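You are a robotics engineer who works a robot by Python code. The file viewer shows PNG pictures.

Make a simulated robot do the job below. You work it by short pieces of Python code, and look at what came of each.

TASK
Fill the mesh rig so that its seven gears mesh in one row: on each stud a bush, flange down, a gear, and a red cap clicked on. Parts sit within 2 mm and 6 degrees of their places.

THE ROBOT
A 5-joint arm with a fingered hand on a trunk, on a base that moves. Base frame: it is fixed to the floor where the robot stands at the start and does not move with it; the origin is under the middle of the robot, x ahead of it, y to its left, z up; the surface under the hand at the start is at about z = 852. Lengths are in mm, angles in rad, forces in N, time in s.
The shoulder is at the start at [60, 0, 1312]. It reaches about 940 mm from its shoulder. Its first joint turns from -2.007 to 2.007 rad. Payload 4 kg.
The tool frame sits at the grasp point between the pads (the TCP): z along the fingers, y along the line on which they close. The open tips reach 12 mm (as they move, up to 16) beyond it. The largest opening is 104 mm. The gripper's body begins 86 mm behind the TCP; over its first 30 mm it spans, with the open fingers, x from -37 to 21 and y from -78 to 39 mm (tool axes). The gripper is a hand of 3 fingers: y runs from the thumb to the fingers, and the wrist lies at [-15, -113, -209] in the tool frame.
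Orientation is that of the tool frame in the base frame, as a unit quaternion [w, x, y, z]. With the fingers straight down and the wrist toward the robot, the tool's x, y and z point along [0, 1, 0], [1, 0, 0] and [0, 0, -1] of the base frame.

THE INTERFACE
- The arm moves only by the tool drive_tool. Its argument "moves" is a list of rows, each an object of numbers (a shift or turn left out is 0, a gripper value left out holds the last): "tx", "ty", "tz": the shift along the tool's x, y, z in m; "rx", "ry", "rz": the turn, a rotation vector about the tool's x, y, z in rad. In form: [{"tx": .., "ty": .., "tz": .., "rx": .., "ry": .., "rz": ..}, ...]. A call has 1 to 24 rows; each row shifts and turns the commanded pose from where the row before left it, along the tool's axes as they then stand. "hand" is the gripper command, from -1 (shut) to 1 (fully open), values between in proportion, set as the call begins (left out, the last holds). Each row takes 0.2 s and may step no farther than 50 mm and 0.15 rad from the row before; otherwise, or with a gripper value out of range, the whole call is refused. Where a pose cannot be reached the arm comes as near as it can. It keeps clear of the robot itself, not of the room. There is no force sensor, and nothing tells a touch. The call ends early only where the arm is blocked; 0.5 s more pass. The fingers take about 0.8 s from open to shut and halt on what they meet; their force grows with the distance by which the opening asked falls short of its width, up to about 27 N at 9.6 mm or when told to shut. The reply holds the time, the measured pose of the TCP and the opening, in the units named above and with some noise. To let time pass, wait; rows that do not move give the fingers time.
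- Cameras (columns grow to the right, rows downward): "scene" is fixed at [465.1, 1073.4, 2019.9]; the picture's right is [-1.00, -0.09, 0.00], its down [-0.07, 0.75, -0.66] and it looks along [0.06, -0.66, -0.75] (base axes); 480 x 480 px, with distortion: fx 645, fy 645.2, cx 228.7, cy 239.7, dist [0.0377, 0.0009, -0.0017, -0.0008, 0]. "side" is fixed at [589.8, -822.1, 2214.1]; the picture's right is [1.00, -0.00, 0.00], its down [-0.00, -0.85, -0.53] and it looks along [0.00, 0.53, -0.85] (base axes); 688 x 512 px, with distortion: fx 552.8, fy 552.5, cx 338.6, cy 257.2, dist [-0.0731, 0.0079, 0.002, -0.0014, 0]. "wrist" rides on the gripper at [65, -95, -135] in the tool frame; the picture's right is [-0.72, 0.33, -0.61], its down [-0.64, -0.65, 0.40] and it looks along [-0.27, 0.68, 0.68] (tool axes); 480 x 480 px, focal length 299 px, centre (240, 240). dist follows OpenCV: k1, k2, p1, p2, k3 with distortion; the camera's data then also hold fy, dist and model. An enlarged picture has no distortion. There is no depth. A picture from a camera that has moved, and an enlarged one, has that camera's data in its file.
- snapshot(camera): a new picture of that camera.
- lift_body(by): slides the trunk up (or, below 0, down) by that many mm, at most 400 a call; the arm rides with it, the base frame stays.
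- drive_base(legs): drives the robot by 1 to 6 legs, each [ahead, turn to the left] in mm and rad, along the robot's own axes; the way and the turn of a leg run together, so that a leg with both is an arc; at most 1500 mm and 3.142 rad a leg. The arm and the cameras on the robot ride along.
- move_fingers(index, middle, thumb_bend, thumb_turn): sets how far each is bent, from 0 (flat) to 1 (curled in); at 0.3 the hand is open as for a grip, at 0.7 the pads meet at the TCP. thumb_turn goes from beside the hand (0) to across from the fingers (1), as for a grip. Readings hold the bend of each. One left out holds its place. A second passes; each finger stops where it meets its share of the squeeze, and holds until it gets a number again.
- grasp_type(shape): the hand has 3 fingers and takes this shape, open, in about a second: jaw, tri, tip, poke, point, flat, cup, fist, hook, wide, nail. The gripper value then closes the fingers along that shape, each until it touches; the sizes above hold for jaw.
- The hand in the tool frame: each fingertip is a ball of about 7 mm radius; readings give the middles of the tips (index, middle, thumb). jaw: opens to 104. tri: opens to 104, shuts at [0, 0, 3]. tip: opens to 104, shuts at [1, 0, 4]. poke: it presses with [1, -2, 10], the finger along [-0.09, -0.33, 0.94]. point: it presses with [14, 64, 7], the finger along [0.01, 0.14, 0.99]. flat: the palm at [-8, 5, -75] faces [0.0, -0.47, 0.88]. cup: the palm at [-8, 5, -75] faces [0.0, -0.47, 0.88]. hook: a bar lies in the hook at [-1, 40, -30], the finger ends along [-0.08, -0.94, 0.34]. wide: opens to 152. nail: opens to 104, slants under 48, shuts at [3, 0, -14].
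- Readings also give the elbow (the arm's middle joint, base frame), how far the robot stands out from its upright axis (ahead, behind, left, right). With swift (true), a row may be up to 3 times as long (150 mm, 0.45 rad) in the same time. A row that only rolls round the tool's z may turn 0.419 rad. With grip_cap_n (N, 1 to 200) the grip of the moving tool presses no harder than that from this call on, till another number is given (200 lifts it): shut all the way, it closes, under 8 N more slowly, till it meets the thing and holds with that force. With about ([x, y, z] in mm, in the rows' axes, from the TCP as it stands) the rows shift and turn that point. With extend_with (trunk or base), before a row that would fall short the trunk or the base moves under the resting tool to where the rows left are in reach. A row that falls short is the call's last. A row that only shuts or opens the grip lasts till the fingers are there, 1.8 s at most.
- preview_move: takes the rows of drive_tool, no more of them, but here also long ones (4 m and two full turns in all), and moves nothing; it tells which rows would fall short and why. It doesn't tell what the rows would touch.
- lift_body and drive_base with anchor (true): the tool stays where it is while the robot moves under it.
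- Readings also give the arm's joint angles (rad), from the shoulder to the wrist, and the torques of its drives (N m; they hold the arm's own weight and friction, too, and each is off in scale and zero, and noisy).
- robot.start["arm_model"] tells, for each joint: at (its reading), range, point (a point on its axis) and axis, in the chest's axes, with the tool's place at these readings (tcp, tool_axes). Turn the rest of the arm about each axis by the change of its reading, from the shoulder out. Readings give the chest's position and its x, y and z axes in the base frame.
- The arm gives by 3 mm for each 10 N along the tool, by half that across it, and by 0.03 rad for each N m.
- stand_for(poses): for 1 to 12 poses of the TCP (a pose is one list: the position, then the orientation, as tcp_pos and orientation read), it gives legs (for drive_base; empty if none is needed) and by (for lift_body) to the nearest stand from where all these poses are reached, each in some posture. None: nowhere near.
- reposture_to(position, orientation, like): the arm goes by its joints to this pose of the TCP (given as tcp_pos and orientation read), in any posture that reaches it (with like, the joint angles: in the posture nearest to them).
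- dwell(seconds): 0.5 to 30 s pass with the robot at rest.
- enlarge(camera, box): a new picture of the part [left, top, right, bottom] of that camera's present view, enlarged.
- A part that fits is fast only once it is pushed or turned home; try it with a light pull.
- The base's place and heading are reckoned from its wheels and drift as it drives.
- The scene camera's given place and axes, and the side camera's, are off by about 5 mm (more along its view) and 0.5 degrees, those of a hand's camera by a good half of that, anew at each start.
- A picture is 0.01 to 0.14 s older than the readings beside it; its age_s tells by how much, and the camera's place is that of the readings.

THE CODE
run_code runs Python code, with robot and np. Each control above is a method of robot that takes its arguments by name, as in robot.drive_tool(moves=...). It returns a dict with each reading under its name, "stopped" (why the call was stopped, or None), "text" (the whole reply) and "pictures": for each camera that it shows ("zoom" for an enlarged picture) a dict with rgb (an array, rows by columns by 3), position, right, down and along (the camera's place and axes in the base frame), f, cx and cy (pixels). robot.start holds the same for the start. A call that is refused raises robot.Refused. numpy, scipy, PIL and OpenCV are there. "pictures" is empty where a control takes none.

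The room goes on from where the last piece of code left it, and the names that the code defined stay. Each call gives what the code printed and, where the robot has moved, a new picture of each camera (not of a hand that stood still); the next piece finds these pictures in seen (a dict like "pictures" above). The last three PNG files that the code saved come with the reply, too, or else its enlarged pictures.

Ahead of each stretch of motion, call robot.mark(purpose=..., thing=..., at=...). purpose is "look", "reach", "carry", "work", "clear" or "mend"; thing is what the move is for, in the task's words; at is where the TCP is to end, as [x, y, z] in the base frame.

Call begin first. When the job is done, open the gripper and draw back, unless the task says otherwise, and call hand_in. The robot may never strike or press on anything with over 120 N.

Request:
begin()

```text
The code runs in /workdir/runs/start0.
time_s: 0.0
tcp_pos: [683.4, 17.0, 1018.6]
orientation: [-0.001, 0.707, 0.708, 0.001]
width: 103.6
shape: jaw
bend: [0.3, 0.3, 0.3, 0.97]
fingertips: [[6.2, 58.7, 3.0], [-11.8, 59.0, 4.4], [0.0, -58.4, 1.7]]
joint angles: [-0.003, 0.866, 0.0, 1.689, 0.0, -0.059, 0.002]
joint torques: [-1.08, -19.42, 1.64, -5.12, 0.12, -0.79, -0.26]
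elbow: [344.0, 0.5, 1506.2]
trunk travel left (down, up): [-825.0, 165.0]
robot x, y, heading: [0.3, 2.9, -0.001]
stands out: [759.0, 286.0, 326.0, 326.0]
chest position: [-0.6, -0.1, 1311.4]
chest axes: [[1.0, 0.0, -0.0001], [0.0, 1.0, -0.0001], [0.0001, 0.0001, 1.0]]
at 0 s; pictures: scene, wrist, side
```

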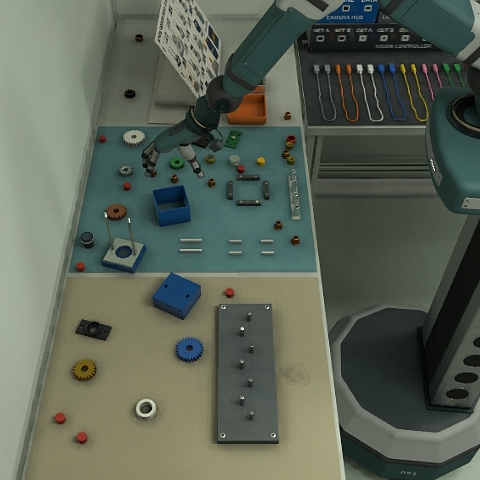

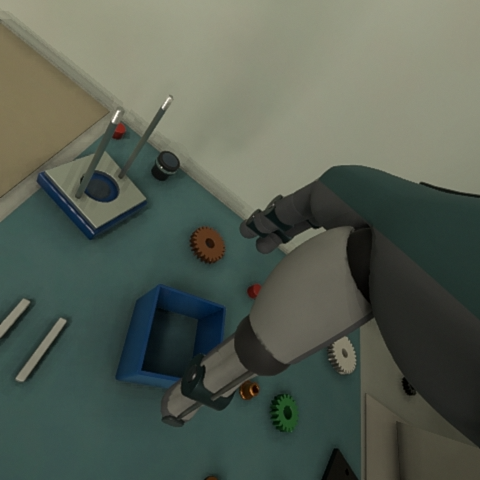

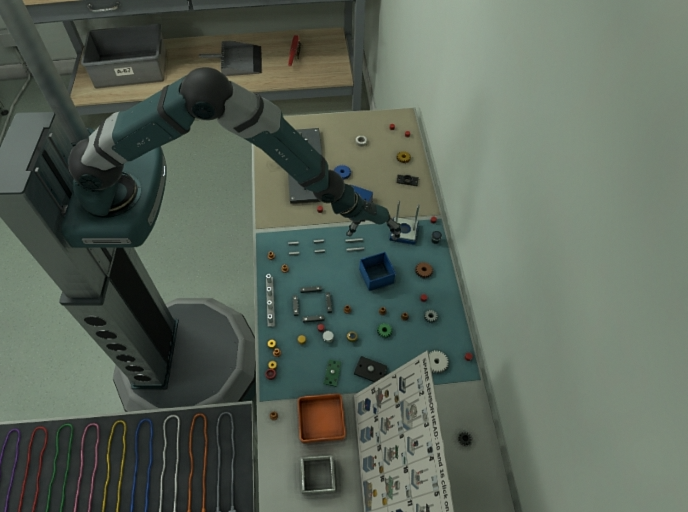

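```python
import json
print({k:v for k,v in robot.start.items() if k not in('pictures','text')})
from PIL import Image
def zoom(cam,box,name):
    r=robot.enlarge(camera=cam,box=box)
    p=r['pictures']['zoom']
    Image.fromarray(p['rgb']).save(name)
    return p
Z={}
Z['rig']=zoom('scene',[170,290,330,450],'rig.png')
Z['m1']=zoom('scene',[190,110,320,240],'m1.png')
Z['m2']=zoom('scene',[70,110,200,240],'m2.png')
for k,p in Z.items(): print(k,{a:b for a,b in p.items() if a!='rgb'},p['rgb'].shape)
```

```text
{'stopped': None, 'time_s': 0.0, 'tcp_pos': [683.4, 17.0, 1018.6], 'orientation': [-0.001, 0.707, 0.708, 0.001], 'width': 103.6, 'shape': 'jaw', 'bend': [0.3, 0.3, 0.3, 0.97], 'fingertips': [[6.2, 58.7, 3.0], [-11.8, 59.0, 4.4], [0.0, -58.4, 1.7]], 'joint angles': [-0.003, 0.866, 0.0, 1.689, 0.0, -0.059, 0.002], 'joint torques': [-1.08, -19.42, 1.64, -5.12, 0.12, -0.79, -0.26], 'elbow': [344.0, 0.5, 1506.2], 'trunk travel left (down, up)': [-825.0, 165.0], 'robot x, y, heading': [0.3, 2.9, -0.001], 'stands out': [759.0, 286.0, 326.0, 326.0], 'chest position': [-0.6, -0.1, 1311.4], 'chest axes': [[1.0, 0.0, -0.0001], [0.0, 1.0, -0.0001], [0.0001, 0.0001, 1.0]], 'arm_model': {'at': [-0.00262, 0.86568, 0.0, 1.69018, 0.0, -0.06004, 0.00227], 'range': [[-1.95477, 1.95477], [-0.31416, 2.70526], [0.0, 0.0], [0.03491, 2.56563], [0.0, 0.0], [-2.00713, 2.00713], [-3.00197, 3.00197]], 'point': [[59.9, -0.1, -99.9], [59.9, -0.1, 0.1], [137.5, 0.1, 66.1], [342.6, 0.6, 191.6], [436.5, 0.9, 117.7], [569.8, 1.3, -83.3], [611.9, 1.4, -139.2]], 'axis': [[0.0001, 0.0001, -1.0], [-0.0027, 1.0, 0.0001], [0.0, 0.0, 0.0], [-0.0027, 1.0, 0.0001], [0.0, 0.0, 0.0], [-0.0027, 1.0, 0.0001], [0.6019, 0.0017, -0.7986]], 'slides': [False, False, False, False, False, False, False], 'tcp': [683.3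, 16.8, -292.5], 'tool_axes': [[-0.0009, 1.0, 0.0014], [1.0, 0.0009, 0.0001], [0.0001, 0.0014, -1.0]]}}
rig {'position': array([ 465.1, 1073.4, 2019.9]), 'right': array([-0.9961, -0.0882,  0.    ]), 'down': array([-0.0663,  0.7491, -0.6591]), 'along': array([ 0.0581, -0.6565, -0.7521]), 'f': 1936.3, 'cx': 176.1, 'cy': -150.3, 'age_s': 0.026} (480, 480, 3)
m1 {'position': array([ 465.1, 1073.4, 2019.9]), 'right': array([-0.9961, -0.0882,  0.    ]), 'down': array([-0.0663,  0.7491, -0.6591]), 'along': array([ 0.0581, -0.6565, -0.7521]), 'f': 2383.0, 'cx': 142.7, 'cy': 478.2, 'age_s': 0.026} (480, 480, 3)
m2 {'position': array([ 465.1, 1073.4, 2019.9]), 'right': array([-0.9961, -0.0882,  0.    ]), 'down': array([-0.0663,  0.7491, -0.6591]), 'along': array([ 0.0581, -0.6565, -0.7521]), 'f': 2387.7, 'cx': 585.7, 'cy': 478.6, 'age_s': 0.026} (480, 480, 3)
at 0 s; pictures: rig.png, m1.png, m2.png
```

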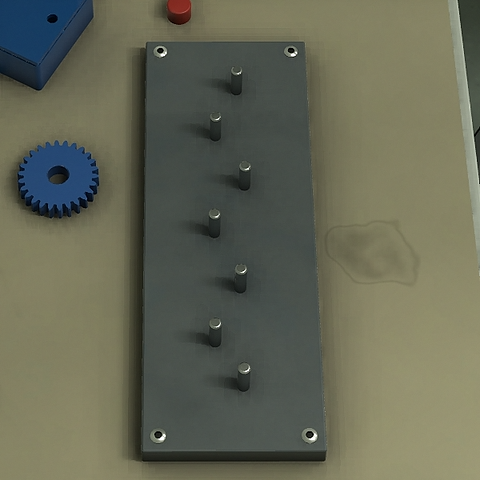

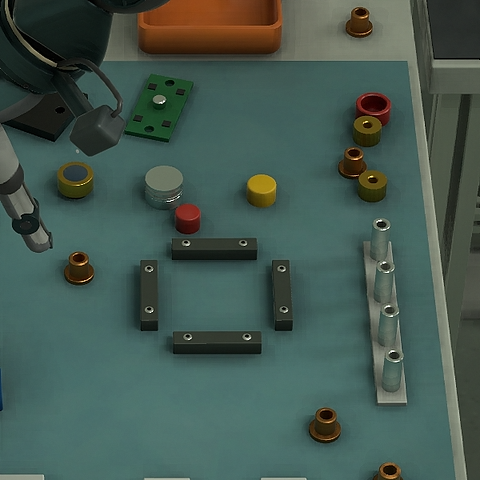

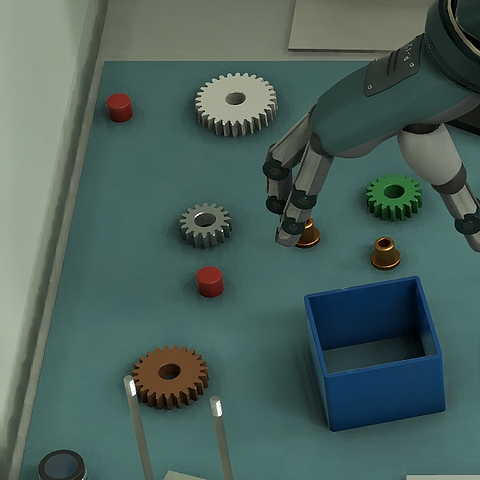

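```python
Z['s1']=zoom('side',[250,230,370,350],'s1.png')
Z['s2']=zoom('side',[360,200,490,330],'s2.png')
Z['s3']=zoom('side',[250,310,370,430],'s3.png')
```

```text
at 0 s; pictures: s1.png, s2.png, s3.png
```

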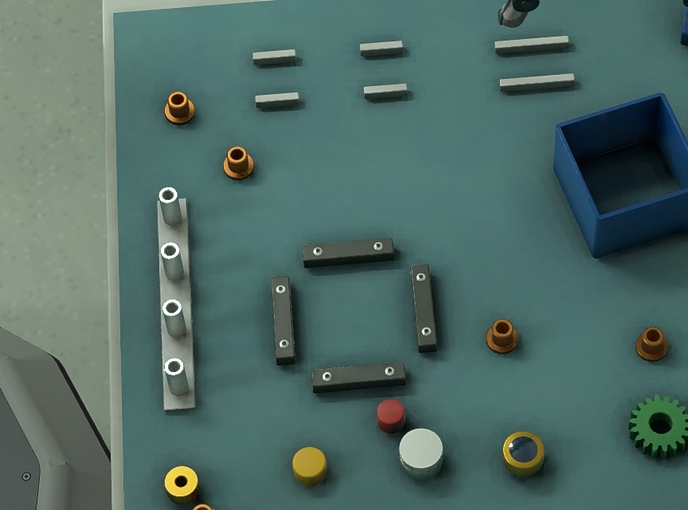

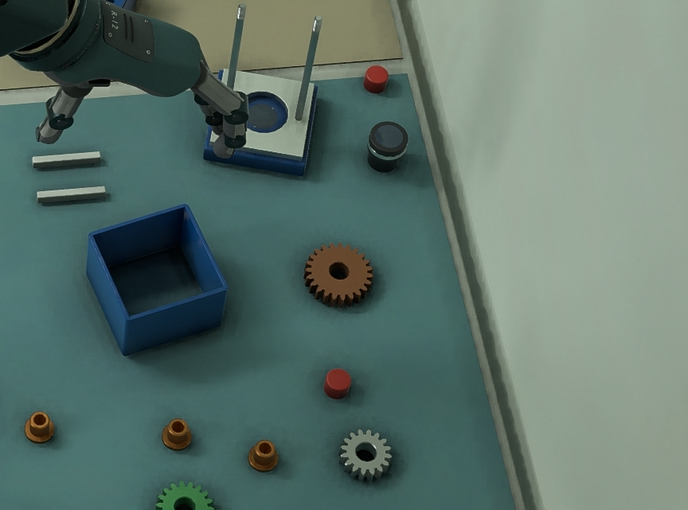

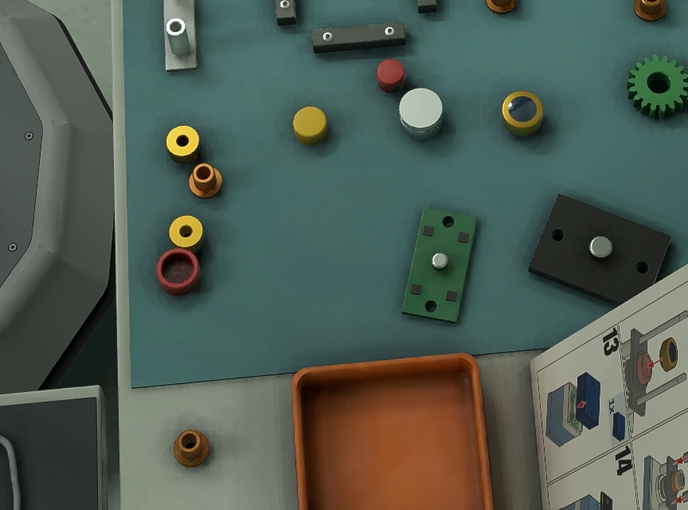

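```python
Z['s4']=zoom('side',[345,345,515,512],'s4.png')
Z['c1']=zoom('scene',[40,300,220,480],'c1.png')
Z['c2']=zoom('scene',[60,190,220,350],'c2.png')
```

```text
at 0 s; pictures: s4.png, c1.png, c2.png
```

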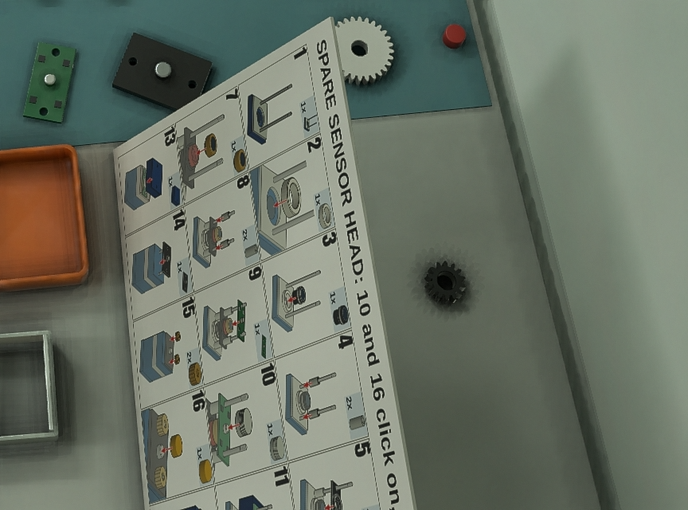

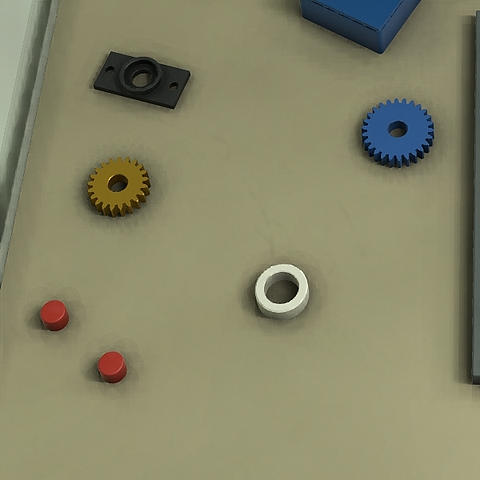

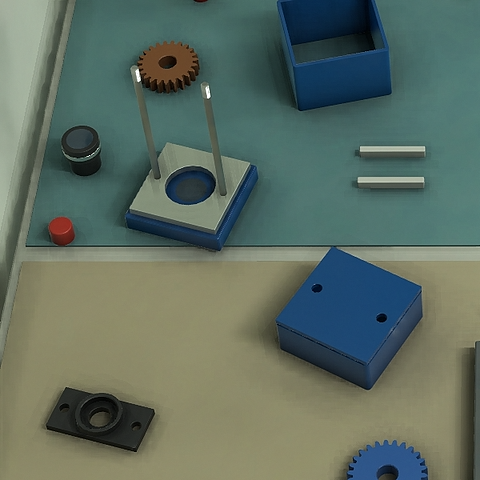

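```python
Z['c3']=zoom('scene',[100,10,200,110],'c3.png')
Z['c4']=zoom('scene',[140,0,320,140],'c4.png')
Z['s5']=zoom('side',[270,100,430,230],'s5.png')
```

```text
at 0 s; pictures: c3.png, c4.png, s5.png
```

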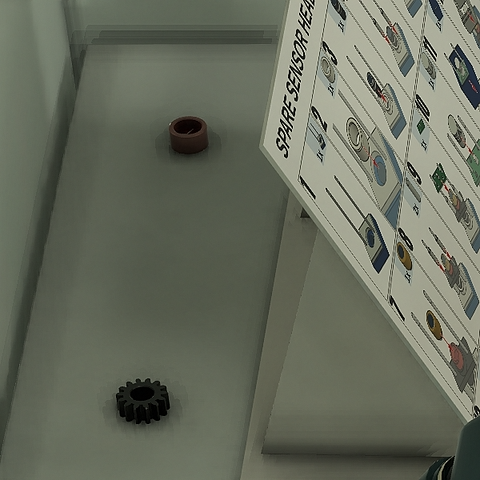

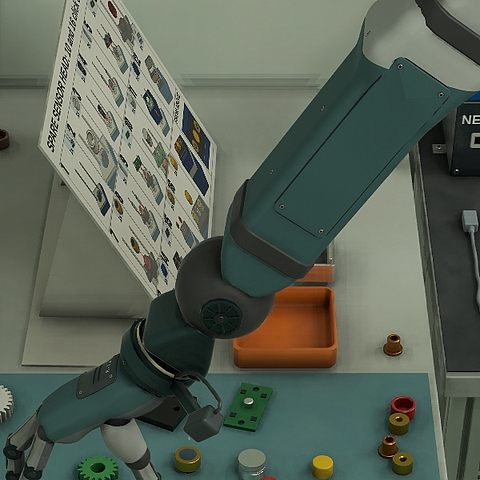

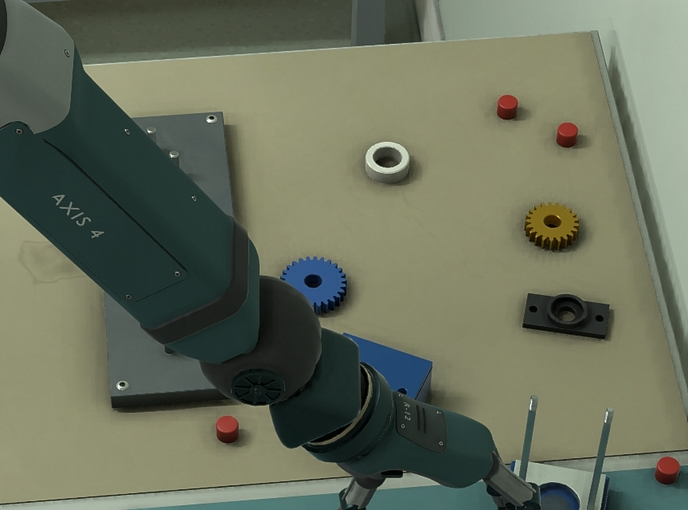

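```python
import cv2, numpy as np
from scipy.spatial.transform import Rotation as Rot
from scipy.optimize import least_squares
np.set_printoptions(precision=2,suppress=True,linewidth=150)
P0=robot.start['pictures']
for k,p in P0.items(): print(k,{a:b for a,b in p.items() if a!='rgb'})
def camR(p):
    R=np.array([p['right'],p['down'],p['along']],float)
    u,s,vt=np.linalg.svd(R); return u@vt
def Kd(p):
    K=np.array([[p['f'],0,p['cx']],[0,p.get('fy',p['f']),p['cy']],[0,0,1.]])
    return K,np.array(p.get('dist',[0,0,0,0,0]),float)
def proj(p,X):
    X=np.atleast_2d(np.array(X,float)); K,d=Kd(p)
    Xc=(X-p['position'])@camR(p).T
    uv,_=cv2.projectPoints(Xc,np.zeros(3),np.zeros(3),K,d)
    return uv.reshape(-1,2)
def ray(p,uv):
    K,d=Kd(p)
    n=cv2.undistortPoints(np.array(uv,float).reshape(-1,1,2),K,d).reshape(-1,2)
    v=np.c_[n,np.ones(len(n))]@camR(p)
    return v/np.linalg.norm(v,axis=1,keepdims=True)
def onz(p,uv,z):
    v=ray(p,uv); o=np.array(p['position'],float)
    return o+v*((z-o[2])/v[:,2])[:,None]
def tri(obs):
    A=np.zeros((3,3));b=np.zeros(3)
    for p,uv in obs:
        v=ray(p,uv)[0];M=np.eye(3)-np.outer(v,v);A+=M;b+=M@np.array(p['position'],float)
    X=np.linalg.solve(A,b)
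    return X,[np.linalg.norm(np.cross(X-p['position'],ray(p,uv)[0])) for p,uv in obs]
S=P0['scene'];D=P0['side']
pairs=dict(white=((134,136),(438,360)),grey=((125,169),(431,315)),green=((177,162),(385,329)),brown=((116,211),(424,269)),blue=((189,348),(343,171)),yellow=((85,368),(403,156)),black=((130,92),(464,438)),
 b1=((287,115),(273,414)),b2=((285,153),(277,351)),b3=((211,182),(347,309)),b4=((278,225),(285,267)),b5=((296,239),(271,255)),b6=((174,177),(382,310)),b7=((153,172),(404,315)),
 c1=((102,138),(468,356)),c2=((126,185),(424,297)),c3=((81,266),(434,219)),c4=((240,168),(321,327)),c5=((229,292),(320,209)),c6=((60,417),(408,133)),c7=((82,437),(392,127)))
rough={}
for k,(a,b) in pairs.items():
    X,e=tri([(S,a),(D,b)]);rough[k]=X
    print(k,X,np.array(e),'r',np.hypot(X[0]-60,X[1]).round())
for uv in [(249,315),(242,329),(251,347),(241,362),(250,380),(241,398),(251,413)]: print(onz(S,uv,890))
print('table edge',onz(D,[(255,230),(256,400),(251,125)],852))
print('cart',onz(D,[(0,415),(251,404),(252,510)],852),onz(S,[(303,125),(425,125)],852))
print('far edge',onz(D,[(416,109),(483,380),(520,510)],852))
```

```text
scene {'position': array([ 465.1, 1073.4, 2019.9]), 'right': array([-1.  , -0.09,  0.  ]), 'down': array([-0.07,  0.75, -0.66]), 'along': array([ 0.06, -0.66, -0.75]), 'f': 645.0, 'cx': 228.7, 'cy': 239.7, 'fy': 645.2, 'dist': array([ 0.04,  0.  , -0.  , -0.  ,  0.  ]), 'model': 'radial', 'age_s': 0.026}
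wrist {'position': array([ 588.7,   80.8, 1154.8]), 'right': array([ 0.33, -0.72,  0.61]), 'down': array([-0.65, -0.64, -0.4 ]), 'along': array([ 0.68, -0.27, -0.68]), 'f': 298.7, 'cx': 240.0, 'cy': 240.0, 'age_s': 0.027}
side {'position': array([ 589.8, -822.1, 2214.1]), 'right': array([ 1., -0.,  0.]), 'down': array([-0.  , -0.85, -0.53]), 'along': array([ 0.  ,  0.53, -0.85]), 'f': 552.8, 'cx': 338.6, 'cy': 257.2, 'fy': 552.5, 'dist': array([-0.07,  0.01,  0.  , -0.  ,  0.  ]), 'model': 'radial', 'age_s': 0.022}
white [ 847.64 -288.35  867.11] [0.11 0.11] r 839.0
grey [ 844.36 -156.9   864.25] [3.23 3.23] r 800.0
green [ 715.02 -198.11  863.05] [0.78 0.78] r 684.0
brown [838.28  -8.43 859.86] [3.48 3.48] r 778.0
blue [607.96 363.76 854.91] [3.28 3.28] r 658.0
yellow [809.37 429.93 856.11] [6.33 6.33] r 864.0
black [ 894.9  -487.84  864.98] [1.89 1.89] r 967.0
b1 [ 429.19 -426.69  860.91] [0.74 0.74] r 564.0
b2 [ 429.78 -260.65  862.27] [0.71 0.71] r 452.0
b3 [ 615.71 -135.44  857.82] [2.53 2.53] r 572.0
b4 [437.73  -0.41 856.71] [1.34 1.34] r 378.0
b5 [393.82  40.88 856.02] [0.44 0.44] r 336.0
b6 [ 712.09 -140.62  862.29] [3.48 3.48] r 667.0
b7 [ 770.66 -155.47  861.34] [2.7 2.7] r 727.0
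c1 [ 931.48 -275.57  863.3 ] [3.32 3.32] r 914.0
c2 [ 830.61 -100.15  861.74] [3.62 3.62] r 777.0
c3 [883.78 170.16 858.11] [3.17 3.17] r 841.0
c4 [ 545.03 -191.34  861.64] [2.02 2.02] r 521.0
c5 [536.92 210.54 853.71] [3.86 3.86] r 521.0
c6 [833.18 537.72 853.99] [5.68 5.68] r 942.0
c7 [781.75 571.49 848.85] [6.72 6.72] r 921.0
[[491.02 293.98 890.  ]]
[[503.14 330.24 890.  ]]
[[481.68 371.84 890.  ]]
[[499.29 408.24 890.  ]]
[[478.74 446.62 890.  ]]
[[493.35 486.46 890.  ]]
[[472.27 515.52 890.  ]]
table edge [[ 338.71  132.73  852.  ]
 [ 382.44 -388.64  852.  ]
 [ 288.03  576.39  852.  ]]
cart [[-267.41 -435.29  852.  ]
 [ 370.66 -398.96  852.  ]
 [ 392.25 -647.22  852.  ]] [[ 382.98 -396.6   852.  ]
 [  38.84 -425.31  852.  ]]
far edge [[ 864.76  656.2   852.  ]
 [ 961.97 -337.81  852.  ]
 [1007.97 -651.43  852.  ]]
at 0 s; pictures: none, as the robot has not moved
```

```python
from PIL import ImageDraw
def zat(cam,X,half=None,name=None,P=None):
    p0=(P or P0)[cam]; uv=proj(p0,X)[0]; H,W=p0['rgb'].shape[:2]
    hx=half or W/12; hy=hx*H/W
    cx=min(max(uv[0],hx),W-hx); cy=min(max(uv[1],hy),H-hy)
    r=robot.enlarge(camera=cam,box=[cx-hx,cy-hy,cx+hx,cy+hy]); p=r['pictures']['zoom']
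    if name: Image.fromarray(p['rgb']).save(name)
    return p
def crop(p,X,h=100,s=2):
    uv=proj(p,X)[0]; x0=int(round(uv[0]))-h; y0=int(round(uv[1]))-h
    return Image.fromarray(p['rgb']).crop((x0,y0,x0+2*h,y0+2*h)).resize((int(2*h*s),int(2*h*s)),Image.BICUBIC)
def sheet(ims,nc,name):
    w,h=ims[0].size; nr=(len(ims)+nc-1)//nc
    o=Image.new('RGB',(w*nc,h*nr))
    for i,m in enumerate(ims): o.paste(m,(i%nc*w,i//nc*h))
    o.save(name)
ZS={k:zat('scene',X) for k,X in rough.items()}
ZD={k:zat('side',X) for k,X in rough.items()}
G=['white','grey','green','brown','blue','yellow','black']
sheet([crop(ZS[k],rough[k],110,1.5) for k in G],4,'gs.png')
sheet([crop(ZD[k],rough[k],82,2) for k in G],4,'gd.png')
Image.fromarray(np.hstack([cv2.resize(S['rgb'][:200,80:320],None,fx=3,fy=3,interpolation=cv2.INTER_CUBIC),cv2.resize(D['rgb'][312:512,300:540],None,fx=3,fy=3,interpolation=cv2.INTER_CUBIC)])).save('card.png')
print(ZD['white']['f'],ZS['white']['f'])
```

```text
3246.3 3878.7
at 0 s; pictures: gs.png, gd.png, card.png
```

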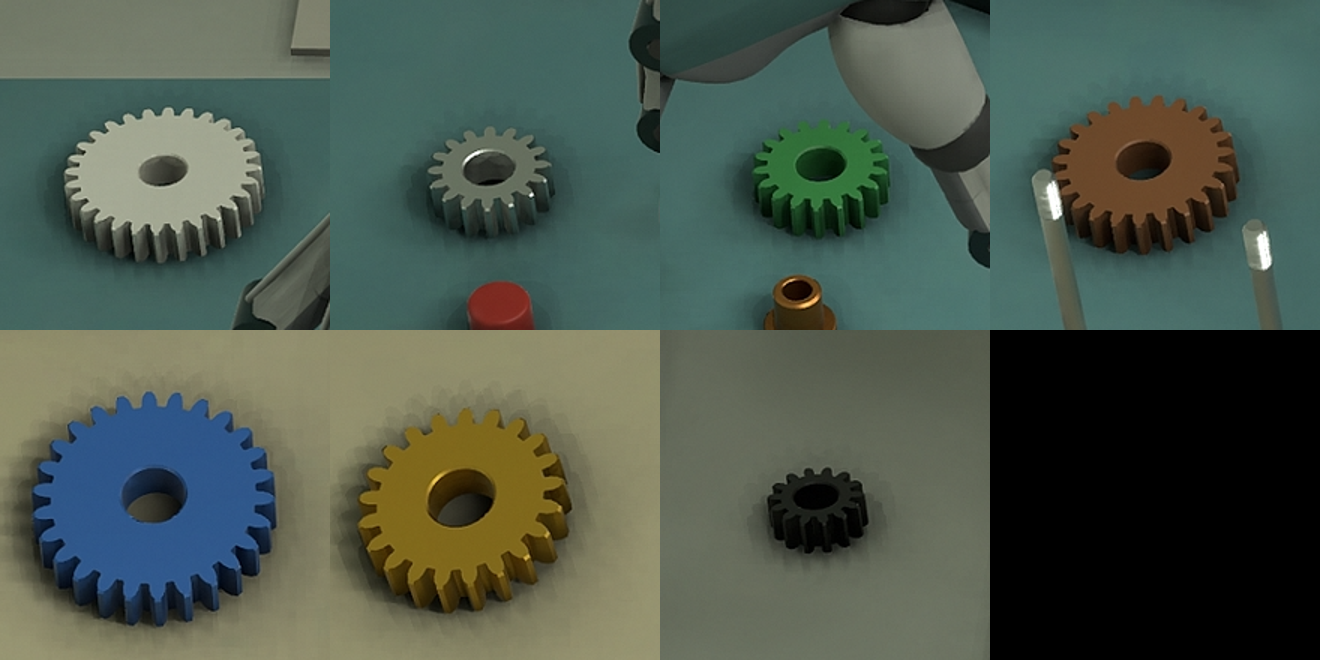

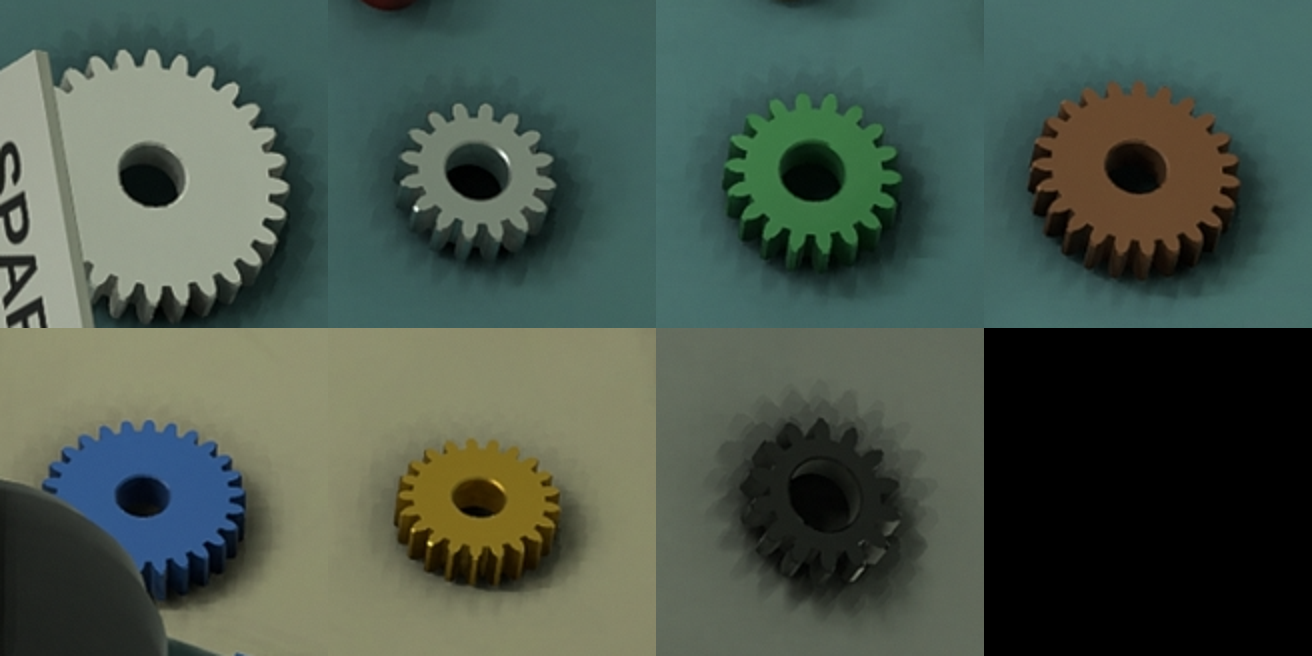

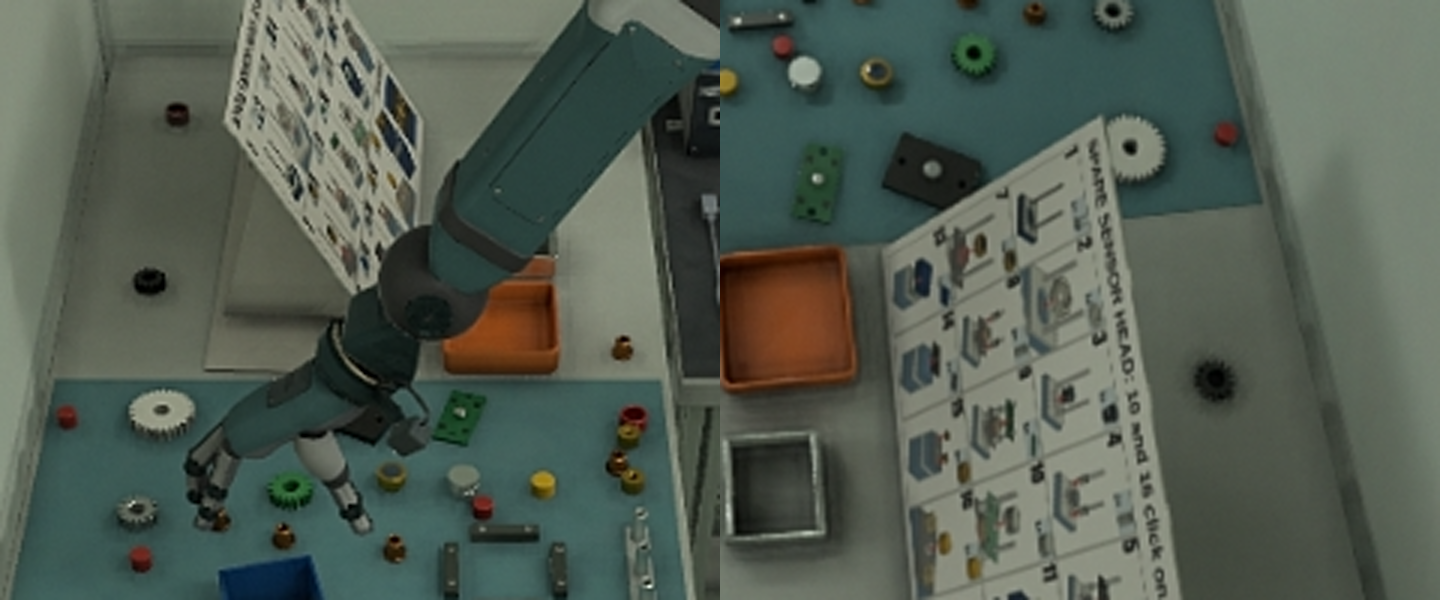

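```python
def rect(p,c,z,h=35,res=0.2):
    n=int(2*h/res); g=(np.arange(n)-(n-1)/2)*res
    # image right = +x, image up = +y
    XX,YY=np.meshgrid(c[0]+g,c[1]-g)
    X=np.c_[XX.ravel(),YY.ravel(),np.full(n*n,z)]
    Xc=(X-p['position'])@camR(p).T
    if 'dist' in p: uv=proj(p,X)
    else: uv=np.c_[p['f']*Xc[:,0]/Xc[:,2]+p['cx'],p['f']*Xc[:,1]/Xc[:,2]+p['cy']]
    return cv2.remap(p['rgb'],uv[:,0].reshape(n,n).astype('f'),uv[:,1].reshape(n,n).astype('f'),cv2.INTER_CUBIC)
ims=[]
for k in G:
    c=onz(ZS[k],proj(ZS[k],rough[k]),863)[0]
    im=rect(ZS[k],c,863)
    if k=='black': im=(255*(im/255.)**0.5).astype('uint8')
    ims.append(Image.fromarray(im))
sheet(ims,4,'gr.png')
print('card top',tri([(S,(80+227/3,124/3)),(D,(300+(1103-720)/3,312+118/3))]))
print('card bot',onz(D,[(300+(882-720)/3,312+248/3)],860))
print('base corner',onz(S,[(80+205/3,370/3)],852), onz(S,[(80+225/3,313/3)],852))
studs0=onz(S,[(249,315),(242,329),(251,347),(241,362),(250,380),(241,398),(251,413)],890)
ZR=[zat('scene',studs0[i]) for i in (1,3,5)]
sheet([Image.fromarray(p['rgb']).resize((720,720),Image.BICUBIC) for p in (ZR[0],ZR[2])],2,'studs.png')
```

```text
card top (array([ 779.17, -366.75, 1114.38]), [np.float64(0.7307651186353121), np.float64(0.7307651186354667)])
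card bot [[ 628.84 -377.27  860.  ]]
base corner [[ 822.34 -364.93  852.  ]] [[ 817.62 -453.53  852.  ]]
at 0 s; pictures: gr.png, studs.png
```

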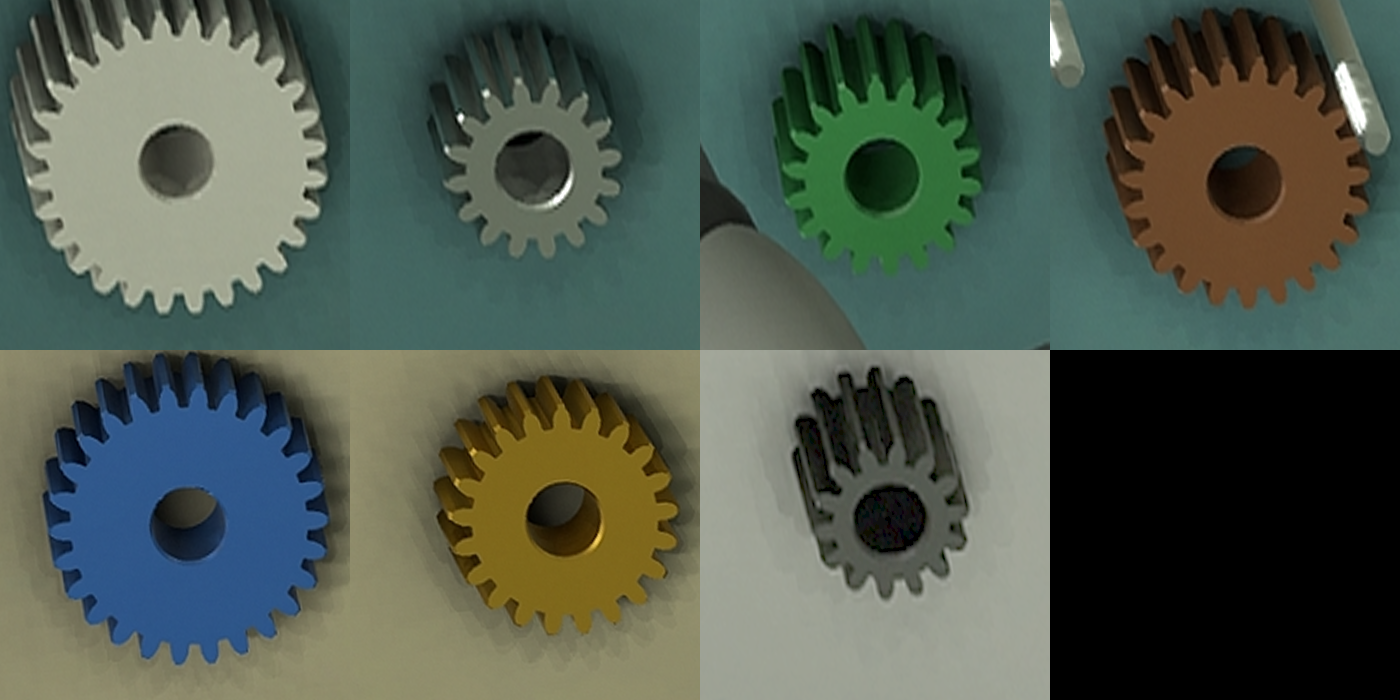

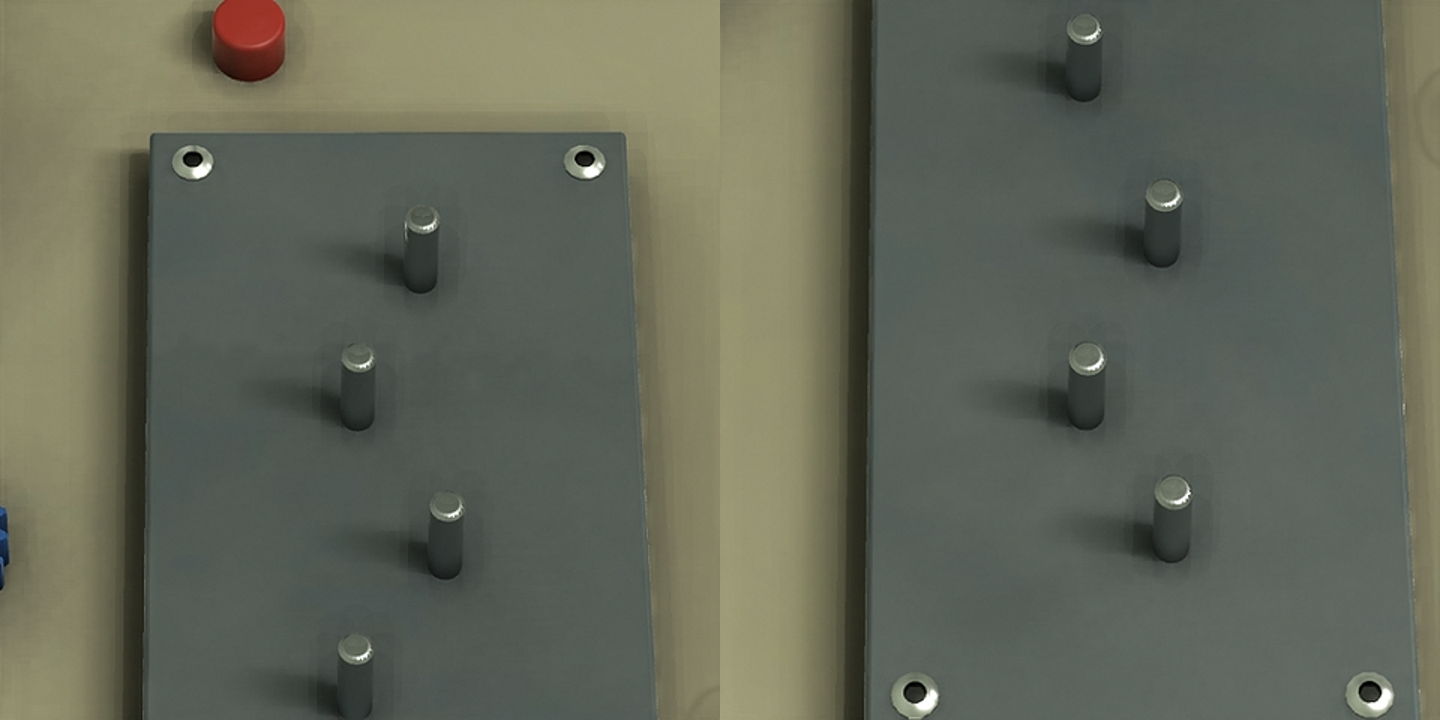

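```python
def u15(x,y): return ((x+.5)/1.5-.5,(y+.5)/1.5-.5)
stud_obs=[(ZR[0],u15(422,217)),(ZR[0],u15(358,356)),(ZR[0],u15(447,504)),(ZR[0],u15(355,647)),(ZR[2],u15(444,193)),(ZR[2],u15(367,356)),(ZR[2],u15(453,490))]
for z in (880,890):
    T=np.array([onz(p,uv,z)[0] for p,uv in stud_obs]); print(T); print(np.linalg.norm(np.diff(T,axis=0),axis=1))
print(onz(ZR[2],u15(364,27),890))
cen={'white':(176,162),'grey':(183,169),'green':(183,177),'brown':(195,183),'blue':(188,173),'yellow':(215,169),'black':(189,170)}
for k,im in zip(G,ims):
    a=np.array(im).astype('f').sum(2); c=cen[k]; best=[]
    for r in np.arange(12,32,0.5):
        th=np.linspace(0,2*np.pi,720,endpoint=False)
        s=cv2.remap(a,(c[0]+r/.2*np.cos(th)).astype('f')[None],(c[1]-r/.2*np.sin(th)).astype('f')[None],cv2.INTER_LINEAR)[0]
        F=np.abs(np.fft.rfft(s)); n=10+np.argmax(F[10:40]); best.append((F[n].round(),n,r))
    print(k,sorted(best)[-3:])
import itertools
d=np.linalg.norm(np.diff(T,axis=0),axis=1)
N=dict(white=28,blue=26,brown=22,yellow=20,green=18,grey=16,black=14)
res=[]
for pm in itertools.permutations(N):
    s=np.array([N[a]+N[b] for a,b in zip(pm,pm[1:])]); res.append((np.std(d-s),np.mean(d-s),pm))
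for r in sorted(res)[:5]: print(r)
```

```text
[[491.87 282.05 880.  ]
 [504.07 322.44 880.  ]
 [480.82 360.65 880.  ]
 [498.95 399.7  880.  ]
 [478.28 439.55 880.  ]
 [492.17 480.07 880.  ]
 [471.75 509.39 880.  ]]
[42.19 44.73 43.05 44.89 42.83 35.73]
[[491.63 289.   890.  ]
 [503.73 329.03 890.  ]
 [480.68 366.91 890.  ]
 [498.65 405.61 890.  ]
 [478.16 445.11 890.  ]
 [491.93 485.28 890.  ]
 [471.69 514.34 890.  ]]
[41.82 44.34 42.67 44.5  42.46 35.42]
[[498.58 405.57 890.  ]]
white [(np.float32(56117.0), np.int64(28), np.float64(29.0)), (np.float32(56908.0), np.int64(28), np.float64(28.5)), (np.float32(57115.0), np.int64(28), np.float64(28.0))]
grey [(np.float32(32483.0), np.int64(16), np.float64(15.5)), (np.float32(32793.0), np.int64(16), np.float64(15.0)), (np.float32(34108.0), np.int64(16), np.float64(14.5))]
green [(np.float32(22636.0), np.int64(18), np.float64(17.0)), (np.float32(24682.0), np.int64(18), np.float64(16.0)), (np.float32(25538.0), np.int64(18), np.float64(16.5))]
brown [(np.float32(20544.0), np.int64(23), np.float64(22.5)), (np.float32(20788.0), np.int64(23), np.float64(22.0)), (np.float32(22152.0), np.int64(23), np.float64(21.5))]
blue [(np.float32(26184.0), np.int64(26), np.float64(25.5)), (np.float32(26262.0), np.int64(26), np.float64(24.5)), (np.float32(26515.0), np.int64(26), np.float64(25.0))]
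yellow [(np.float32(22218.0), np.int64(21), np.float64(20.5)), (np.float32(22609.0), np.int64(21), np.float64(20.0)), (np.float32(24377.0), np.int64(21), np.float64(19.5))]
black [(np.float32(28283.0), np.int64(13), np.float64(13.0)), (np.float32(30159.0), np.int64(13), np.float64(14.5)), (np.float32(31003.0), np.int64(13), np.float64(15.0))]
(np.float64(0.5534900795044413), np.float64(0.8672025749861376), ('brown', 'green', 'blue', 'grey', 'white', 'black', 'yellow'))
(np.float64(0.8537337589615851), np.float64(-1.1327974250138624), ('grey', 'white', 'green', 'blue', 'yellow', 'brown', 'black'))
(np.float64(0.9998437524314289), np.float64(-1.1327974250138624), ('black', 'white', 'green', 'blue', 'yellow', 'brown', 'grey'))
(np.float64(1.2688886262575902), np.float64(-1.1327974250138624), ('black', 'white', 'green', 'blue', 'brown', 'yellow', 'grey'))
(np.float64(1.3822122845383225), np.float64(0.8672025749861376), ('yellow', 'green', 'blue', 'grey', 'white', 'black', 'brown'))
at 0 s; pictures: none, as the robot has not moved
```

```python
def gam(im,g): return (255*(im/255.)**g).astype('uint8')
ims2=[]
for k,Zs in [('brown',ZS),('yellow',ZS),('black',ZS),('brown',ZD),('yellow',ZD),('black',ZD)]:
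    c=onz(Zs[k],proj(Zs[k],rough[k]),863)[0]
    h=30 if k!='black' else 22
    im=rect(Zs[k],c,863,h,h/240)
    im=gam(im,0.5 if k=='black' else 0.7)
    ims2.append(Image.fromarray(im).resize((480,480)))
sheet(ims2,3,'gr.png')
```

```text
at 0 s; pictures: gr.png
```

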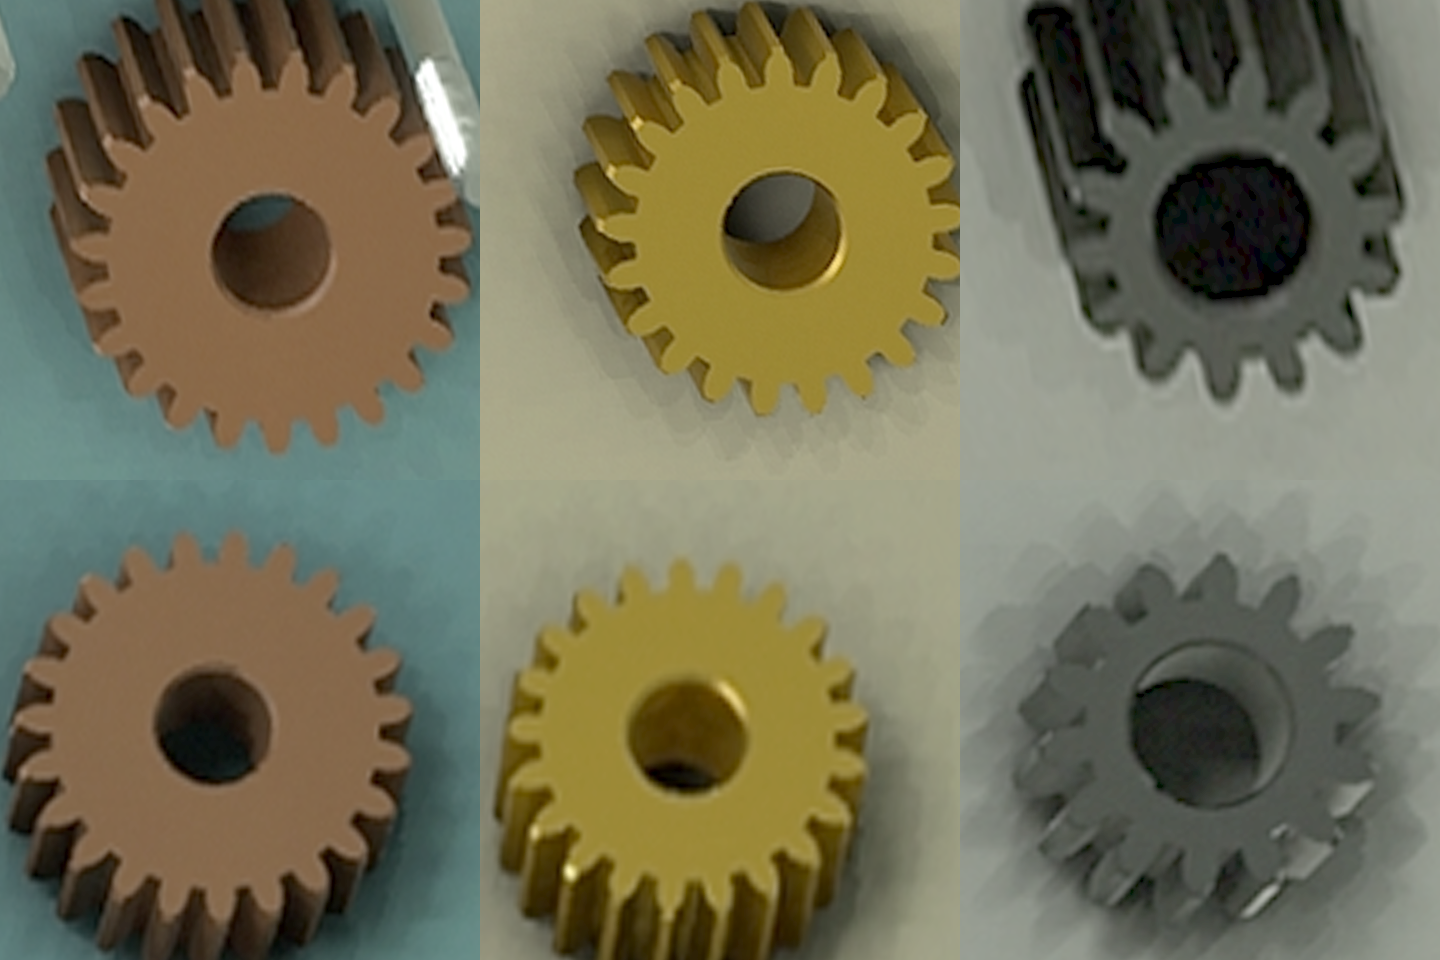

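```python
N=dict(white=28,blue=26,brown=23,yellow=21,green=18,grey=16,black=14)
res=[]
for pm in itertools.permutations(N):
    s=np.array([N[a]+N[b] for a,b in zip(pm,pm[1:])]); res.append((np.std(d-s).round(2),np.mean(d-s).round(2),pm))
for r in sorted(res)[:3]: print(r)
def Rdown(psi):
    c,s=np.cos(psi),np.sin(psi)
    return np.array([[-s,c,0],[c,s,0],[0,0,-1.]]).T
def quat(R):
    q=Rot.from_matrix(R).as_quat(); return [float(q[3]),float(q[0]),float(q[1]),float(q[2])]
def Rq(q): return Rot.from_quat([q[1],q[2],q[3],q[0]]).as_matrix()
print(quat(Rdown(0)))
for k,ps in [('black',-30),('black',-45),('black',-60),('black',-75),('c1',-20),('c6',0),('c6',30),('white',-20)]:
    try:
        r=robot.stand_for(poses=[[*map(float,rough[k]),*quat(Rdown(np.radians(ps)))]])
        print(k,ps,r if r is None else {a:b for a,b in r.items() if a not in('pictures',)})
    except robot.Refused as e: print(k,ps,'refused',e)
```

```text
(np.float64(0.16), np.float64(0.53), ('brown', 'green', 'blue', 'grey', 'white', 'black', 'yellow'))
(np.float64(0.4), np.float64(-1.8), ('grey', 'white', 'green', 'blue', 'yellow', 'brown', 'black'))
(np.float64(1.05), np.float64(-1.8), ('black', 'white', 'green', 'blue', 'yellow', 'brown', 'grey'))
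[0.0, 0.7071067811865475, 0.7071067811865475, 0.0]
black -30 {'stopped': None, 'text': 'legs: [[0.0, -0.321], [237.2, 0.0], [0.0, -0.726]]\nby: -200.0', 'legs': [[0.0, -0.321], [237.2, 0.0], [0.0, -0.726]], 'by': -200.0}
black -45 {'stopped': None, 'text': 'legs: [[300.0, 0.0], [0.0, 0.262]]\nby: -200.0', 'legs': [[300.0, 0.0], [0.0, 0.262]], 'by': -200.0}
black -60 {'stopped': None, 'text': 'legs: None\nby: None', 'legs': None, 'by': None}
black -75 {'stopped': None, 'text': 'legs: None\nby: None', 'legs': None, 'by': None}
c1 -20 {'stopped': None, 'text': 'legs: [[0.0, -0.244], [309.2, 0.0], [0.0, 0.244]]\nby: 0.0', 'legs': [[0.0, -0.244], [309.2, 0.0], [0.0, 0.244]], 'by': 0.0}
c6 0 {'stopped': None, 'text': 'legs: None\nby: None', 'legs': None, 'by': None}
c6 30 {'stopped': None, 'text': 'legs: [[0.0, 0.785], [318.2, 0.0], [0.0, -1.047]]\nby: -100.0', 'legs': [[0.0, 0.785], [318.2, 0.0], [0.0, -1.047]], 'by': -100.0}
white -20 {'stopped': None, 'text': 'legs: [[0.0, -0.464], [167.7, 0.0], [0.0, 0.464]]\nby: -200.0', 'legs': [[0.0, -0.464], [167.7, 0.0], [0.0, 0.464]], 'by': -200.0}
at 0 s; pictures: scene, wrist, side
```

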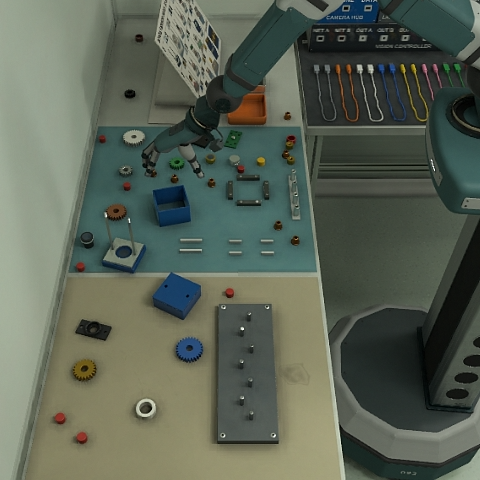

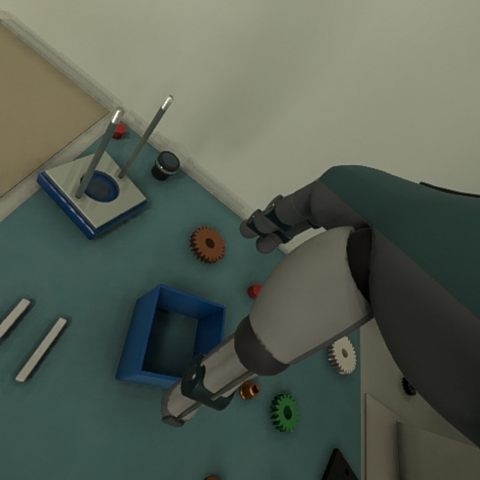

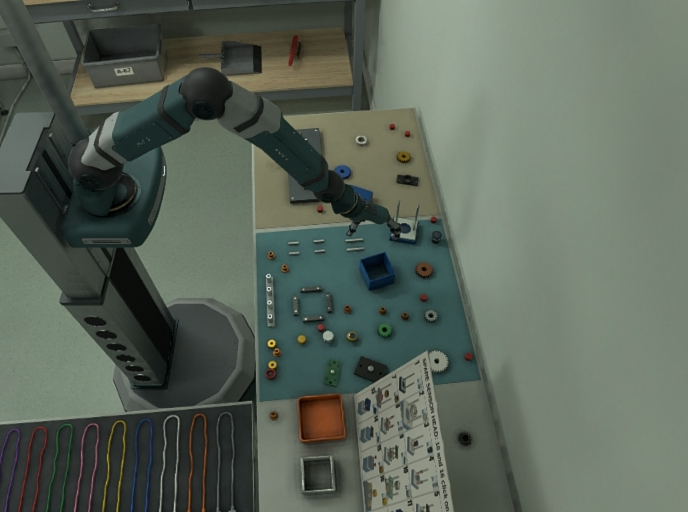

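```python
Z['b1']=zoom('scene',[280,280,480,480],'b1.png')
Z['b2']=zoom('scene',[280,60,480,260],'b2.png')
Z['b3']=zoom('side',[0,100,400,398],'b3.png')
def sf(X,ps):
    r=robot.stand_for(poses=[[*map(float,X),*quat(Rdown(np.radians(ps)))]])
    if r['legs'] is None: return None
    x=y=h=0
    for a,t in r['legs']:
        x+=a*np.cos(h);y+=a*np.sin(h);h+=t
    return (round(x),round(y),round(np.degrees(h)),r['by'])
for X,ps in [((600,-150,900),0),((600,-225,900),0),((600,-300,900),0),((600,300,900),0),((1100,0,900),0),((1150,0,900),0),((1200,0,900),0),((1000,300,900),0),((600,0,500),0),((1050,0,700),0)]:
    print(X,ps,sf(X,ps))
```

```text
(600, -150, 900) 0 (0, -150, -15, 0.0)
(600, -225, 900) 0 (0, -225, -15, 0.0)
(600, -300, 900) 0 None
(600, 300, 900) 0 (0, 300, -15, 0.0)
(1100, 0, 900) 0 (300, 0, 0, -200.0)
(1150, 0, 900) 0 None
(1200, 0, 900) 0 None
(1000, 300, 900) 0 None
(600, 0, 500) 0 (0, 0, -15, -300.0)
(1050, 0, 700) 0 (300, 0, -15, -500.0)
at 0 s; pictures: scene, wrist, side, b1.png, b2.png, b3.png
```

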